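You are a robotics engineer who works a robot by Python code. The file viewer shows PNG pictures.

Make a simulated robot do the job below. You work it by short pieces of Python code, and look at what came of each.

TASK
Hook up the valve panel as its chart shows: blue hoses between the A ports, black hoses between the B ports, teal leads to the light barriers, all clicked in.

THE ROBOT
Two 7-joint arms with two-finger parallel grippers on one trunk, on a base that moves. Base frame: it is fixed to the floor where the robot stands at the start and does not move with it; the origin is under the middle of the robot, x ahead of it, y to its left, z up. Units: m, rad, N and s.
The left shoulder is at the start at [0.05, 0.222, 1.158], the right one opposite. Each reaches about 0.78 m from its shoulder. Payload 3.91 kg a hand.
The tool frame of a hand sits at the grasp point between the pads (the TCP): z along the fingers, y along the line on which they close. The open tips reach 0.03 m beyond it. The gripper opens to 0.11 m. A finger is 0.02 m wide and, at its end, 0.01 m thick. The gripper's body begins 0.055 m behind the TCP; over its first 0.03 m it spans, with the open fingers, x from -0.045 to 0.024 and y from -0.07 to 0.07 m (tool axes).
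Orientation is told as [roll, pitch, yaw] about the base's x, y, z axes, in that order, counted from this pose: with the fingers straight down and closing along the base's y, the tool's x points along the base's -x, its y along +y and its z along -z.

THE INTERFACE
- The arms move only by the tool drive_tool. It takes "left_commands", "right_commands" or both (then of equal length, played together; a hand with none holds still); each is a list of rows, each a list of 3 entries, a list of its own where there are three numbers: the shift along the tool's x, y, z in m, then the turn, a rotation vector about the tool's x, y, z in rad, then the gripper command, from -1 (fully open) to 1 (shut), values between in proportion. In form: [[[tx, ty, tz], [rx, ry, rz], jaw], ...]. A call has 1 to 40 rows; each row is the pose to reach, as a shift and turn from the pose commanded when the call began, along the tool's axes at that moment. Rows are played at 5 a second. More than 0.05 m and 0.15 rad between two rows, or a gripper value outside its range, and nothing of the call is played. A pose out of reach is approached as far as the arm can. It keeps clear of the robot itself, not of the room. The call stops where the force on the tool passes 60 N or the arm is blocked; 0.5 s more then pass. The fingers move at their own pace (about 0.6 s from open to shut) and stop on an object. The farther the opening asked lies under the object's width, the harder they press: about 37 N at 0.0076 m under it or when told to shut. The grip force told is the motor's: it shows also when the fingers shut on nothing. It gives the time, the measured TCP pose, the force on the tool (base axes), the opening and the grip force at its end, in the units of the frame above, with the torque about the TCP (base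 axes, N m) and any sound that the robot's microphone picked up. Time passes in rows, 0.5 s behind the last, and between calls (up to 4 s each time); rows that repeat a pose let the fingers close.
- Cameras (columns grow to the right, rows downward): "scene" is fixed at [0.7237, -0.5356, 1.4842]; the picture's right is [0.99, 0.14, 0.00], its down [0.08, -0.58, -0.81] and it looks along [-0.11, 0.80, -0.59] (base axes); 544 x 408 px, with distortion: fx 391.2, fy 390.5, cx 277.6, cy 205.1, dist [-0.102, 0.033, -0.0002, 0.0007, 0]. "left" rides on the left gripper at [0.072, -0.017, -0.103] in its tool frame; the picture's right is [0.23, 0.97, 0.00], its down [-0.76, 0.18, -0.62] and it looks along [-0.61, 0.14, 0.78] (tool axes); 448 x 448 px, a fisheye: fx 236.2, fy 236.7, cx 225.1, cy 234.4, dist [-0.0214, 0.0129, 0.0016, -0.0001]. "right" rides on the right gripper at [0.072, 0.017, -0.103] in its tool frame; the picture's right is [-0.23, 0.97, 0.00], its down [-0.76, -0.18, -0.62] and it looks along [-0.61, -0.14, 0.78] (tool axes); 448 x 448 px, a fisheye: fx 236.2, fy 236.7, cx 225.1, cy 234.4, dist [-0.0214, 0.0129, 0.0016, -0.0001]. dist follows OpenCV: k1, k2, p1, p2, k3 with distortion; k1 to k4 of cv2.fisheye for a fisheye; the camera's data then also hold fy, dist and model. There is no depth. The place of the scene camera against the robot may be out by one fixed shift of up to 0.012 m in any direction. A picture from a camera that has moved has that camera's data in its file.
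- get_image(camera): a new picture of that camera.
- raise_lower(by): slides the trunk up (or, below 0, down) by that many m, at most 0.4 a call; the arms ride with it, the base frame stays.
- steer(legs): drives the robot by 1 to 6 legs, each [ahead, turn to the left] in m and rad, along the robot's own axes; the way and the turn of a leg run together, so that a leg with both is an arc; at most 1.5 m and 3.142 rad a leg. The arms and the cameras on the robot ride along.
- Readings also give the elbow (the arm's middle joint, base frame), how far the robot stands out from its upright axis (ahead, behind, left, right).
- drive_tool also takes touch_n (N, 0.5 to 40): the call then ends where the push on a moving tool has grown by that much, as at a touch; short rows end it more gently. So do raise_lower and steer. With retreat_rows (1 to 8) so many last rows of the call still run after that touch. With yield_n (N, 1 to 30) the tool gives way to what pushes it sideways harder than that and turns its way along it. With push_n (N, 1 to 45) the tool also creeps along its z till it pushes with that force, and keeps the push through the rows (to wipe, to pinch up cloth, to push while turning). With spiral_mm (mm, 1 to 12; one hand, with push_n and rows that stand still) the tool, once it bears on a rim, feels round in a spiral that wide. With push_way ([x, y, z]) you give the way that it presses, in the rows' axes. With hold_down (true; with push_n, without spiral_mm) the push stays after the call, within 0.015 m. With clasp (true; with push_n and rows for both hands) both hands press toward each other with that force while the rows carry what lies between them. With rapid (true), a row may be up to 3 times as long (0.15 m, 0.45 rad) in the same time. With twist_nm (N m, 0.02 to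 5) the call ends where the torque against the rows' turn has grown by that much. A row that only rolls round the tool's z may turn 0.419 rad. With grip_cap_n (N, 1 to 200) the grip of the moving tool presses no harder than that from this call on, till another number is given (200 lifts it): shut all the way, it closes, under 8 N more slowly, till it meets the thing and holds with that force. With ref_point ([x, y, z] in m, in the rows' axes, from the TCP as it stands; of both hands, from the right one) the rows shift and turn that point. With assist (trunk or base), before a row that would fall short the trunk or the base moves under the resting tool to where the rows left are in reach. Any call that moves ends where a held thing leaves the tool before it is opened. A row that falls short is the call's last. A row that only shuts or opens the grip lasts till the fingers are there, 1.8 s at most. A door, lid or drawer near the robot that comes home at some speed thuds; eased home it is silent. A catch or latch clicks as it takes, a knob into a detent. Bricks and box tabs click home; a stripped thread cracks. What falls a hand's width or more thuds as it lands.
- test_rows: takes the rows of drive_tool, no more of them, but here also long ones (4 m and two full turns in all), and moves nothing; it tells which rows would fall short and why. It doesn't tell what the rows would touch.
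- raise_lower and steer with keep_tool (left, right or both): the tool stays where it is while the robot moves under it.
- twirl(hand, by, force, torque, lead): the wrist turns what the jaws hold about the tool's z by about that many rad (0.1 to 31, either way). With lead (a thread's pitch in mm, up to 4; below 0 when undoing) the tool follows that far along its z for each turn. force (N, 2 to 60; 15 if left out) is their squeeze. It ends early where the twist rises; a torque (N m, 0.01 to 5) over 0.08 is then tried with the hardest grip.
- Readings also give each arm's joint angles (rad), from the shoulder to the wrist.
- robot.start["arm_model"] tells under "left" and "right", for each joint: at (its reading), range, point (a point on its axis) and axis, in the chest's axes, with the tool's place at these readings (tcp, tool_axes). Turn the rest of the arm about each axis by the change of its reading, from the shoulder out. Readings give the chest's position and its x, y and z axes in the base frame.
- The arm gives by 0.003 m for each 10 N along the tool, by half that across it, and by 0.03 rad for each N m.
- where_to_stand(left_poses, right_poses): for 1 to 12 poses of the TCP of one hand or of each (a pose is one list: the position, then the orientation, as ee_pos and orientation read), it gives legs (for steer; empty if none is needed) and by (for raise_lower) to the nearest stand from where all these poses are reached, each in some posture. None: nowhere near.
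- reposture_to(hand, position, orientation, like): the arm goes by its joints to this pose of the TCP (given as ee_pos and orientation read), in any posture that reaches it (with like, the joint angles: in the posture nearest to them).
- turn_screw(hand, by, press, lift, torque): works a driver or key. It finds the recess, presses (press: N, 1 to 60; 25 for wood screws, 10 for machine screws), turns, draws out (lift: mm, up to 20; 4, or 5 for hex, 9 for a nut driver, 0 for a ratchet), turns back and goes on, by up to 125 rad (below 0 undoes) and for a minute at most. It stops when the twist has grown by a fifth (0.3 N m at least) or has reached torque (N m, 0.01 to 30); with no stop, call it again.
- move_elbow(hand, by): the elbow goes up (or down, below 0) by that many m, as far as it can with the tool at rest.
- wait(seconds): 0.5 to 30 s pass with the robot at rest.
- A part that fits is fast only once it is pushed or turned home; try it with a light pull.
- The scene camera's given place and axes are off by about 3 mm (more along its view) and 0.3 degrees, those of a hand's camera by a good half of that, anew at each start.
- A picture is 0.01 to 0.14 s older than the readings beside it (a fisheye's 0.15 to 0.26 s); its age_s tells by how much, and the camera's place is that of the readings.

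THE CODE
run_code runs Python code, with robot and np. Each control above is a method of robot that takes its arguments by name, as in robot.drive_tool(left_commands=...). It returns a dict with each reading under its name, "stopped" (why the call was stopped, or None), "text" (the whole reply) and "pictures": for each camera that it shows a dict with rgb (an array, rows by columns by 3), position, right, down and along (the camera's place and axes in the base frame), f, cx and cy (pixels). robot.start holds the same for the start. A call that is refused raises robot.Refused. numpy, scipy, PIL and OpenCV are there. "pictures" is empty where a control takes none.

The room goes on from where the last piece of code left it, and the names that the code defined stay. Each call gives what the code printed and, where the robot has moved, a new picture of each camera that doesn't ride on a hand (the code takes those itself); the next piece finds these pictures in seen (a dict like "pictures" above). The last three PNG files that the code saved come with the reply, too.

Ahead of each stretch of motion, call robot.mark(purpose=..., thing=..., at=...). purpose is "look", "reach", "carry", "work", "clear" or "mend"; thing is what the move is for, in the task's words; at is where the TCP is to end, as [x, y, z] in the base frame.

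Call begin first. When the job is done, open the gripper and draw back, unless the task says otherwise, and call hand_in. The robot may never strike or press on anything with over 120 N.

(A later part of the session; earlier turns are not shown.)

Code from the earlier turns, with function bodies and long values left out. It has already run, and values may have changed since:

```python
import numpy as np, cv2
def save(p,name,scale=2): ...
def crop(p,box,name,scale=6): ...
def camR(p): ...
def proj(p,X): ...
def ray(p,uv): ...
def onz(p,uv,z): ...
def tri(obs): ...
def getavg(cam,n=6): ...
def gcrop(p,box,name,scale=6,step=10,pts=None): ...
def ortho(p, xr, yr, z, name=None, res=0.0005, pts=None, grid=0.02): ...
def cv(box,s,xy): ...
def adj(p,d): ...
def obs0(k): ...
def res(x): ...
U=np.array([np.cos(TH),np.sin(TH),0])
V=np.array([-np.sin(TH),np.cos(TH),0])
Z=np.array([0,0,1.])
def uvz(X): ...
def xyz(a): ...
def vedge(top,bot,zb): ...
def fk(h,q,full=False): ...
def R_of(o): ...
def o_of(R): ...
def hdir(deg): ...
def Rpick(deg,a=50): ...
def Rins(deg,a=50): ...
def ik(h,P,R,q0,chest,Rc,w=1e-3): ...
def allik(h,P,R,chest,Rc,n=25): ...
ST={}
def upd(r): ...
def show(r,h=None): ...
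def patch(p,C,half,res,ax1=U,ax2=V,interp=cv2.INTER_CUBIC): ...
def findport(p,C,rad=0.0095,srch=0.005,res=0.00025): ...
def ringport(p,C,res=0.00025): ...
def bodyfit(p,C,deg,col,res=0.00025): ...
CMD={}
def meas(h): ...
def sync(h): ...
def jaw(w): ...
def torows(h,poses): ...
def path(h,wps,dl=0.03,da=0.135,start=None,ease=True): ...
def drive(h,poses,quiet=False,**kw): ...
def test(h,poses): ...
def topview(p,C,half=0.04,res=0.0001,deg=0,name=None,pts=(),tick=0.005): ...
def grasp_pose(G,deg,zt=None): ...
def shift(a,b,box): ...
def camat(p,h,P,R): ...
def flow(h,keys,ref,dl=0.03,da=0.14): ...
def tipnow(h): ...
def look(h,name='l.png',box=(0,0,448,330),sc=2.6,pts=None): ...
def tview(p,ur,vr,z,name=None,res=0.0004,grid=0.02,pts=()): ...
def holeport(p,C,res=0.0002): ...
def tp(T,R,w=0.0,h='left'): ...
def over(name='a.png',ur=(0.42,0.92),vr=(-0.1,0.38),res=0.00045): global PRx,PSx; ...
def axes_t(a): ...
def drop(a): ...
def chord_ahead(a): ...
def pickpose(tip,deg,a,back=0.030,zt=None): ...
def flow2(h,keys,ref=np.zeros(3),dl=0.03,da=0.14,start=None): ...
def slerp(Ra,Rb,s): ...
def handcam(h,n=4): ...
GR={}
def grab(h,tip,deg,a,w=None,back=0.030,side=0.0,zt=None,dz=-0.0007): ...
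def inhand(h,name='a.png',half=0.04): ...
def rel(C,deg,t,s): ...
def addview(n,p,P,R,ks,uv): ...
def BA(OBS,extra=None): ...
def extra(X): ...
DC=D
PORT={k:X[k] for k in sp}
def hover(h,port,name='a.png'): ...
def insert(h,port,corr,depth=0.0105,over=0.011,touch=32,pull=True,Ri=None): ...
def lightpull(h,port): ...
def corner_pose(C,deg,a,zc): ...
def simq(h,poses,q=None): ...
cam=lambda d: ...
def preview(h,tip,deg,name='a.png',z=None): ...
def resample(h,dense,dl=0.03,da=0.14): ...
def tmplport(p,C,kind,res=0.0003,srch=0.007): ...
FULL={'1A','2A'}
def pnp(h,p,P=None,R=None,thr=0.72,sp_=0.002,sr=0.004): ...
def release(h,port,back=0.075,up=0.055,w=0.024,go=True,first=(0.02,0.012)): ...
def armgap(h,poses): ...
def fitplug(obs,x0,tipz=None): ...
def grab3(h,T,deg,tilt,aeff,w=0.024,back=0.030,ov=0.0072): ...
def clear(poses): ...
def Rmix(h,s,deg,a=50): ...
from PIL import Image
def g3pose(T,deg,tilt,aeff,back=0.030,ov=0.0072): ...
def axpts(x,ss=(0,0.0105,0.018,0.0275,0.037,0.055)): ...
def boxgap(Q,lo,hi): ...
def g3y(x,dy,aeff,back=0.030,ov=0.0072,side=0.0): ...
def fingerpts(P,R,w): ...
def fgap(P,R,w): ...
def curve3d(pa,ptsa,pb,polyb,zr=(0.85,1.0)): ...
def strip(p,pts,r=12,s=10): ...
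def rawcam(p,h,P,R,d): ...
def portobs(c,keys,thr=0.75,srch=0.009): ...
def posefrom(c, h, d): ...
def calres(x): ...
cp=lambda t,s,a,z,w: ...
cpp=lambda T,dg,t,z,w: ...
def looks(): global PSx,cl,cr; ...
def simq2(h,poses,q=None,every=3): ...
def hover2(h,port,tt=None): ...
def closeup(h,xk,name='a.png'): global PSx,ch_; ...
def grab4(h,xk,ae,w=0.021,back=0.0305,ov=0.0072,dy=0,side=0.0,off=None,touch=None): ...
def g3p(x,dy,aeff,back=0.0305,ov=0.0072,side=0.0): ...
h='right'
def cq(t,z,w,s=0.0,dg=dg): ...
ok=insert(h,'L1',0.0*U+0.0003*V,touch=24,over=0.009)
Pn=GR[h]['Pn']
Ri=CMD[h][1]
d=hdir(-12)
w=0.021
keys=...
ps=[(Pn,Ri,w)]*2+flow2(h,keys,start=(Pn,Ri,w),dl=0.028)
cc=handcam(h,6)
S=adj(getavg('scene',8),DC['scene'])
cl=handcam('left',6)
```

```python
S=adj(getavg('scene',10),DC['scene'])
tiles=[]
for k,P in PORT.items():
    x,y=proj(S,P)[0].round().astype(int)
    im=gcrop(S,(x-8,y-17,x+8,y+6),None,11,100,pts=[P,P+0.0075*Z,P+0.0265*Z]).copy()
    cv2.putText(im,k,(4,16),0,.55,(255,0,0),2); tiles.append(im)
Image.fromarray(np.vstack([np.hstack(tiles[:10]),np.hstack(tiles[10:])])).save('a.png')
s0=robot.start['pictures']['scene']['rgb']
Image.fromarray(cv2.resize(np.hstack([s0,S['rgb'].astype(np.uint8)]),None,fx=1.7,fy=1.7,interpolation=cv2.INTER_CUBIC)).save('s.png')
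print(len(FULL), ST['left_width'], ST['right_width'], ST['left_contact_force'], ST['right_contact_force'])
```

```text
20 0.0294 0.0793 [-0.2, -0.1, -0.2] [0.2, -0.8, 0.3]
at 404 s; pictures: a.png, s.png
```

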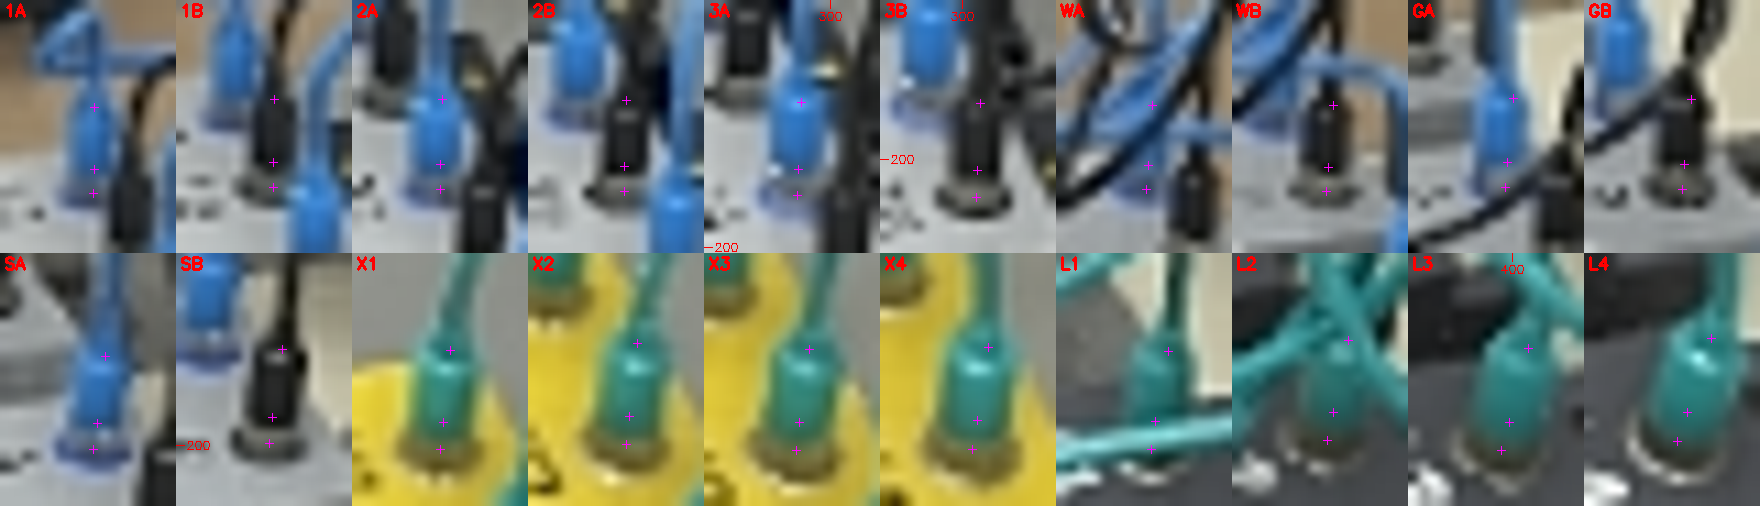

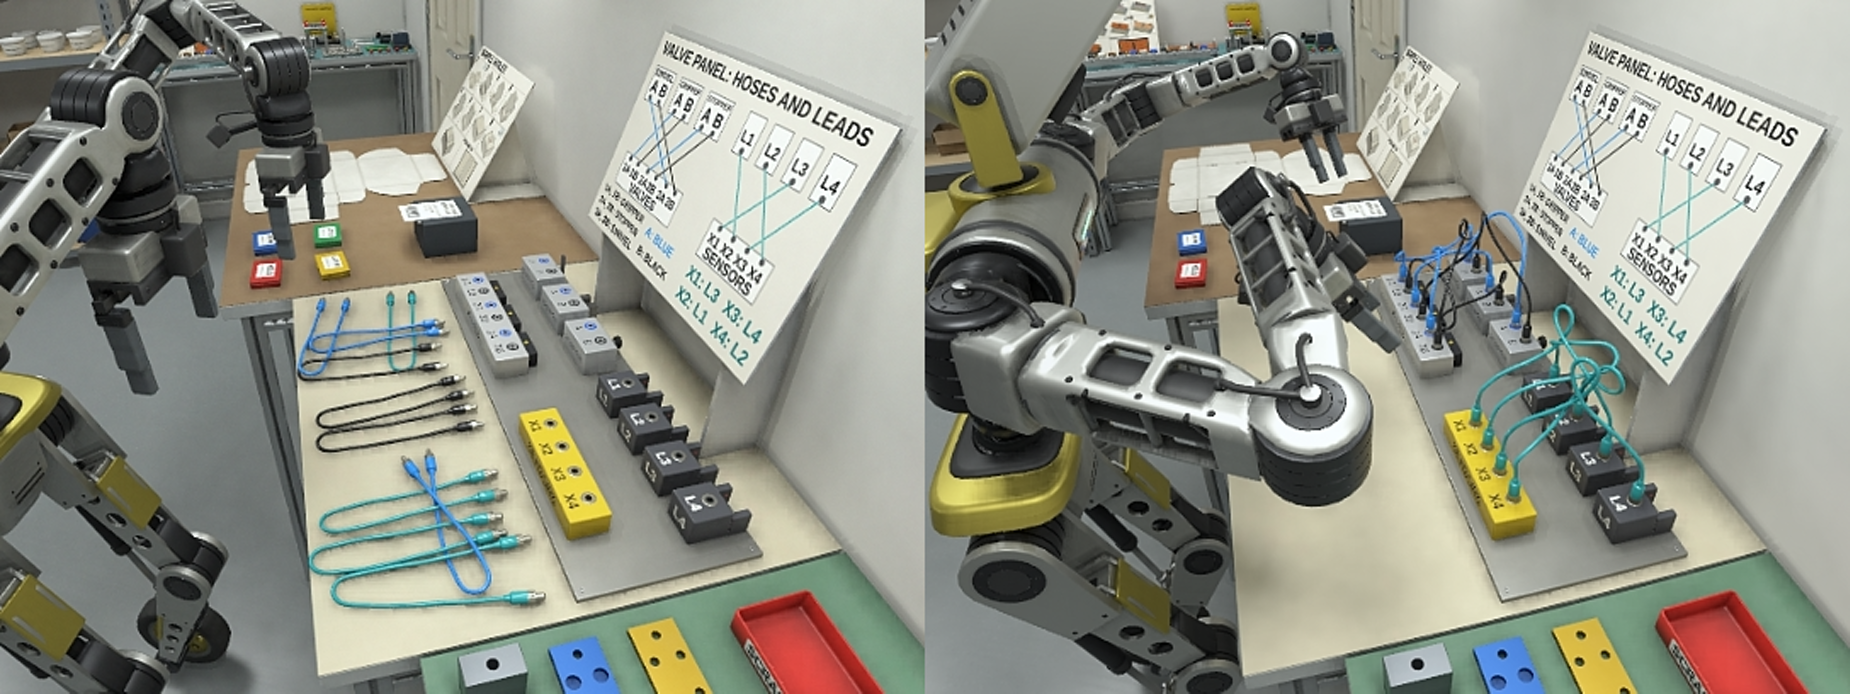

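Request:
hand_in()

```text
Handed in.
```

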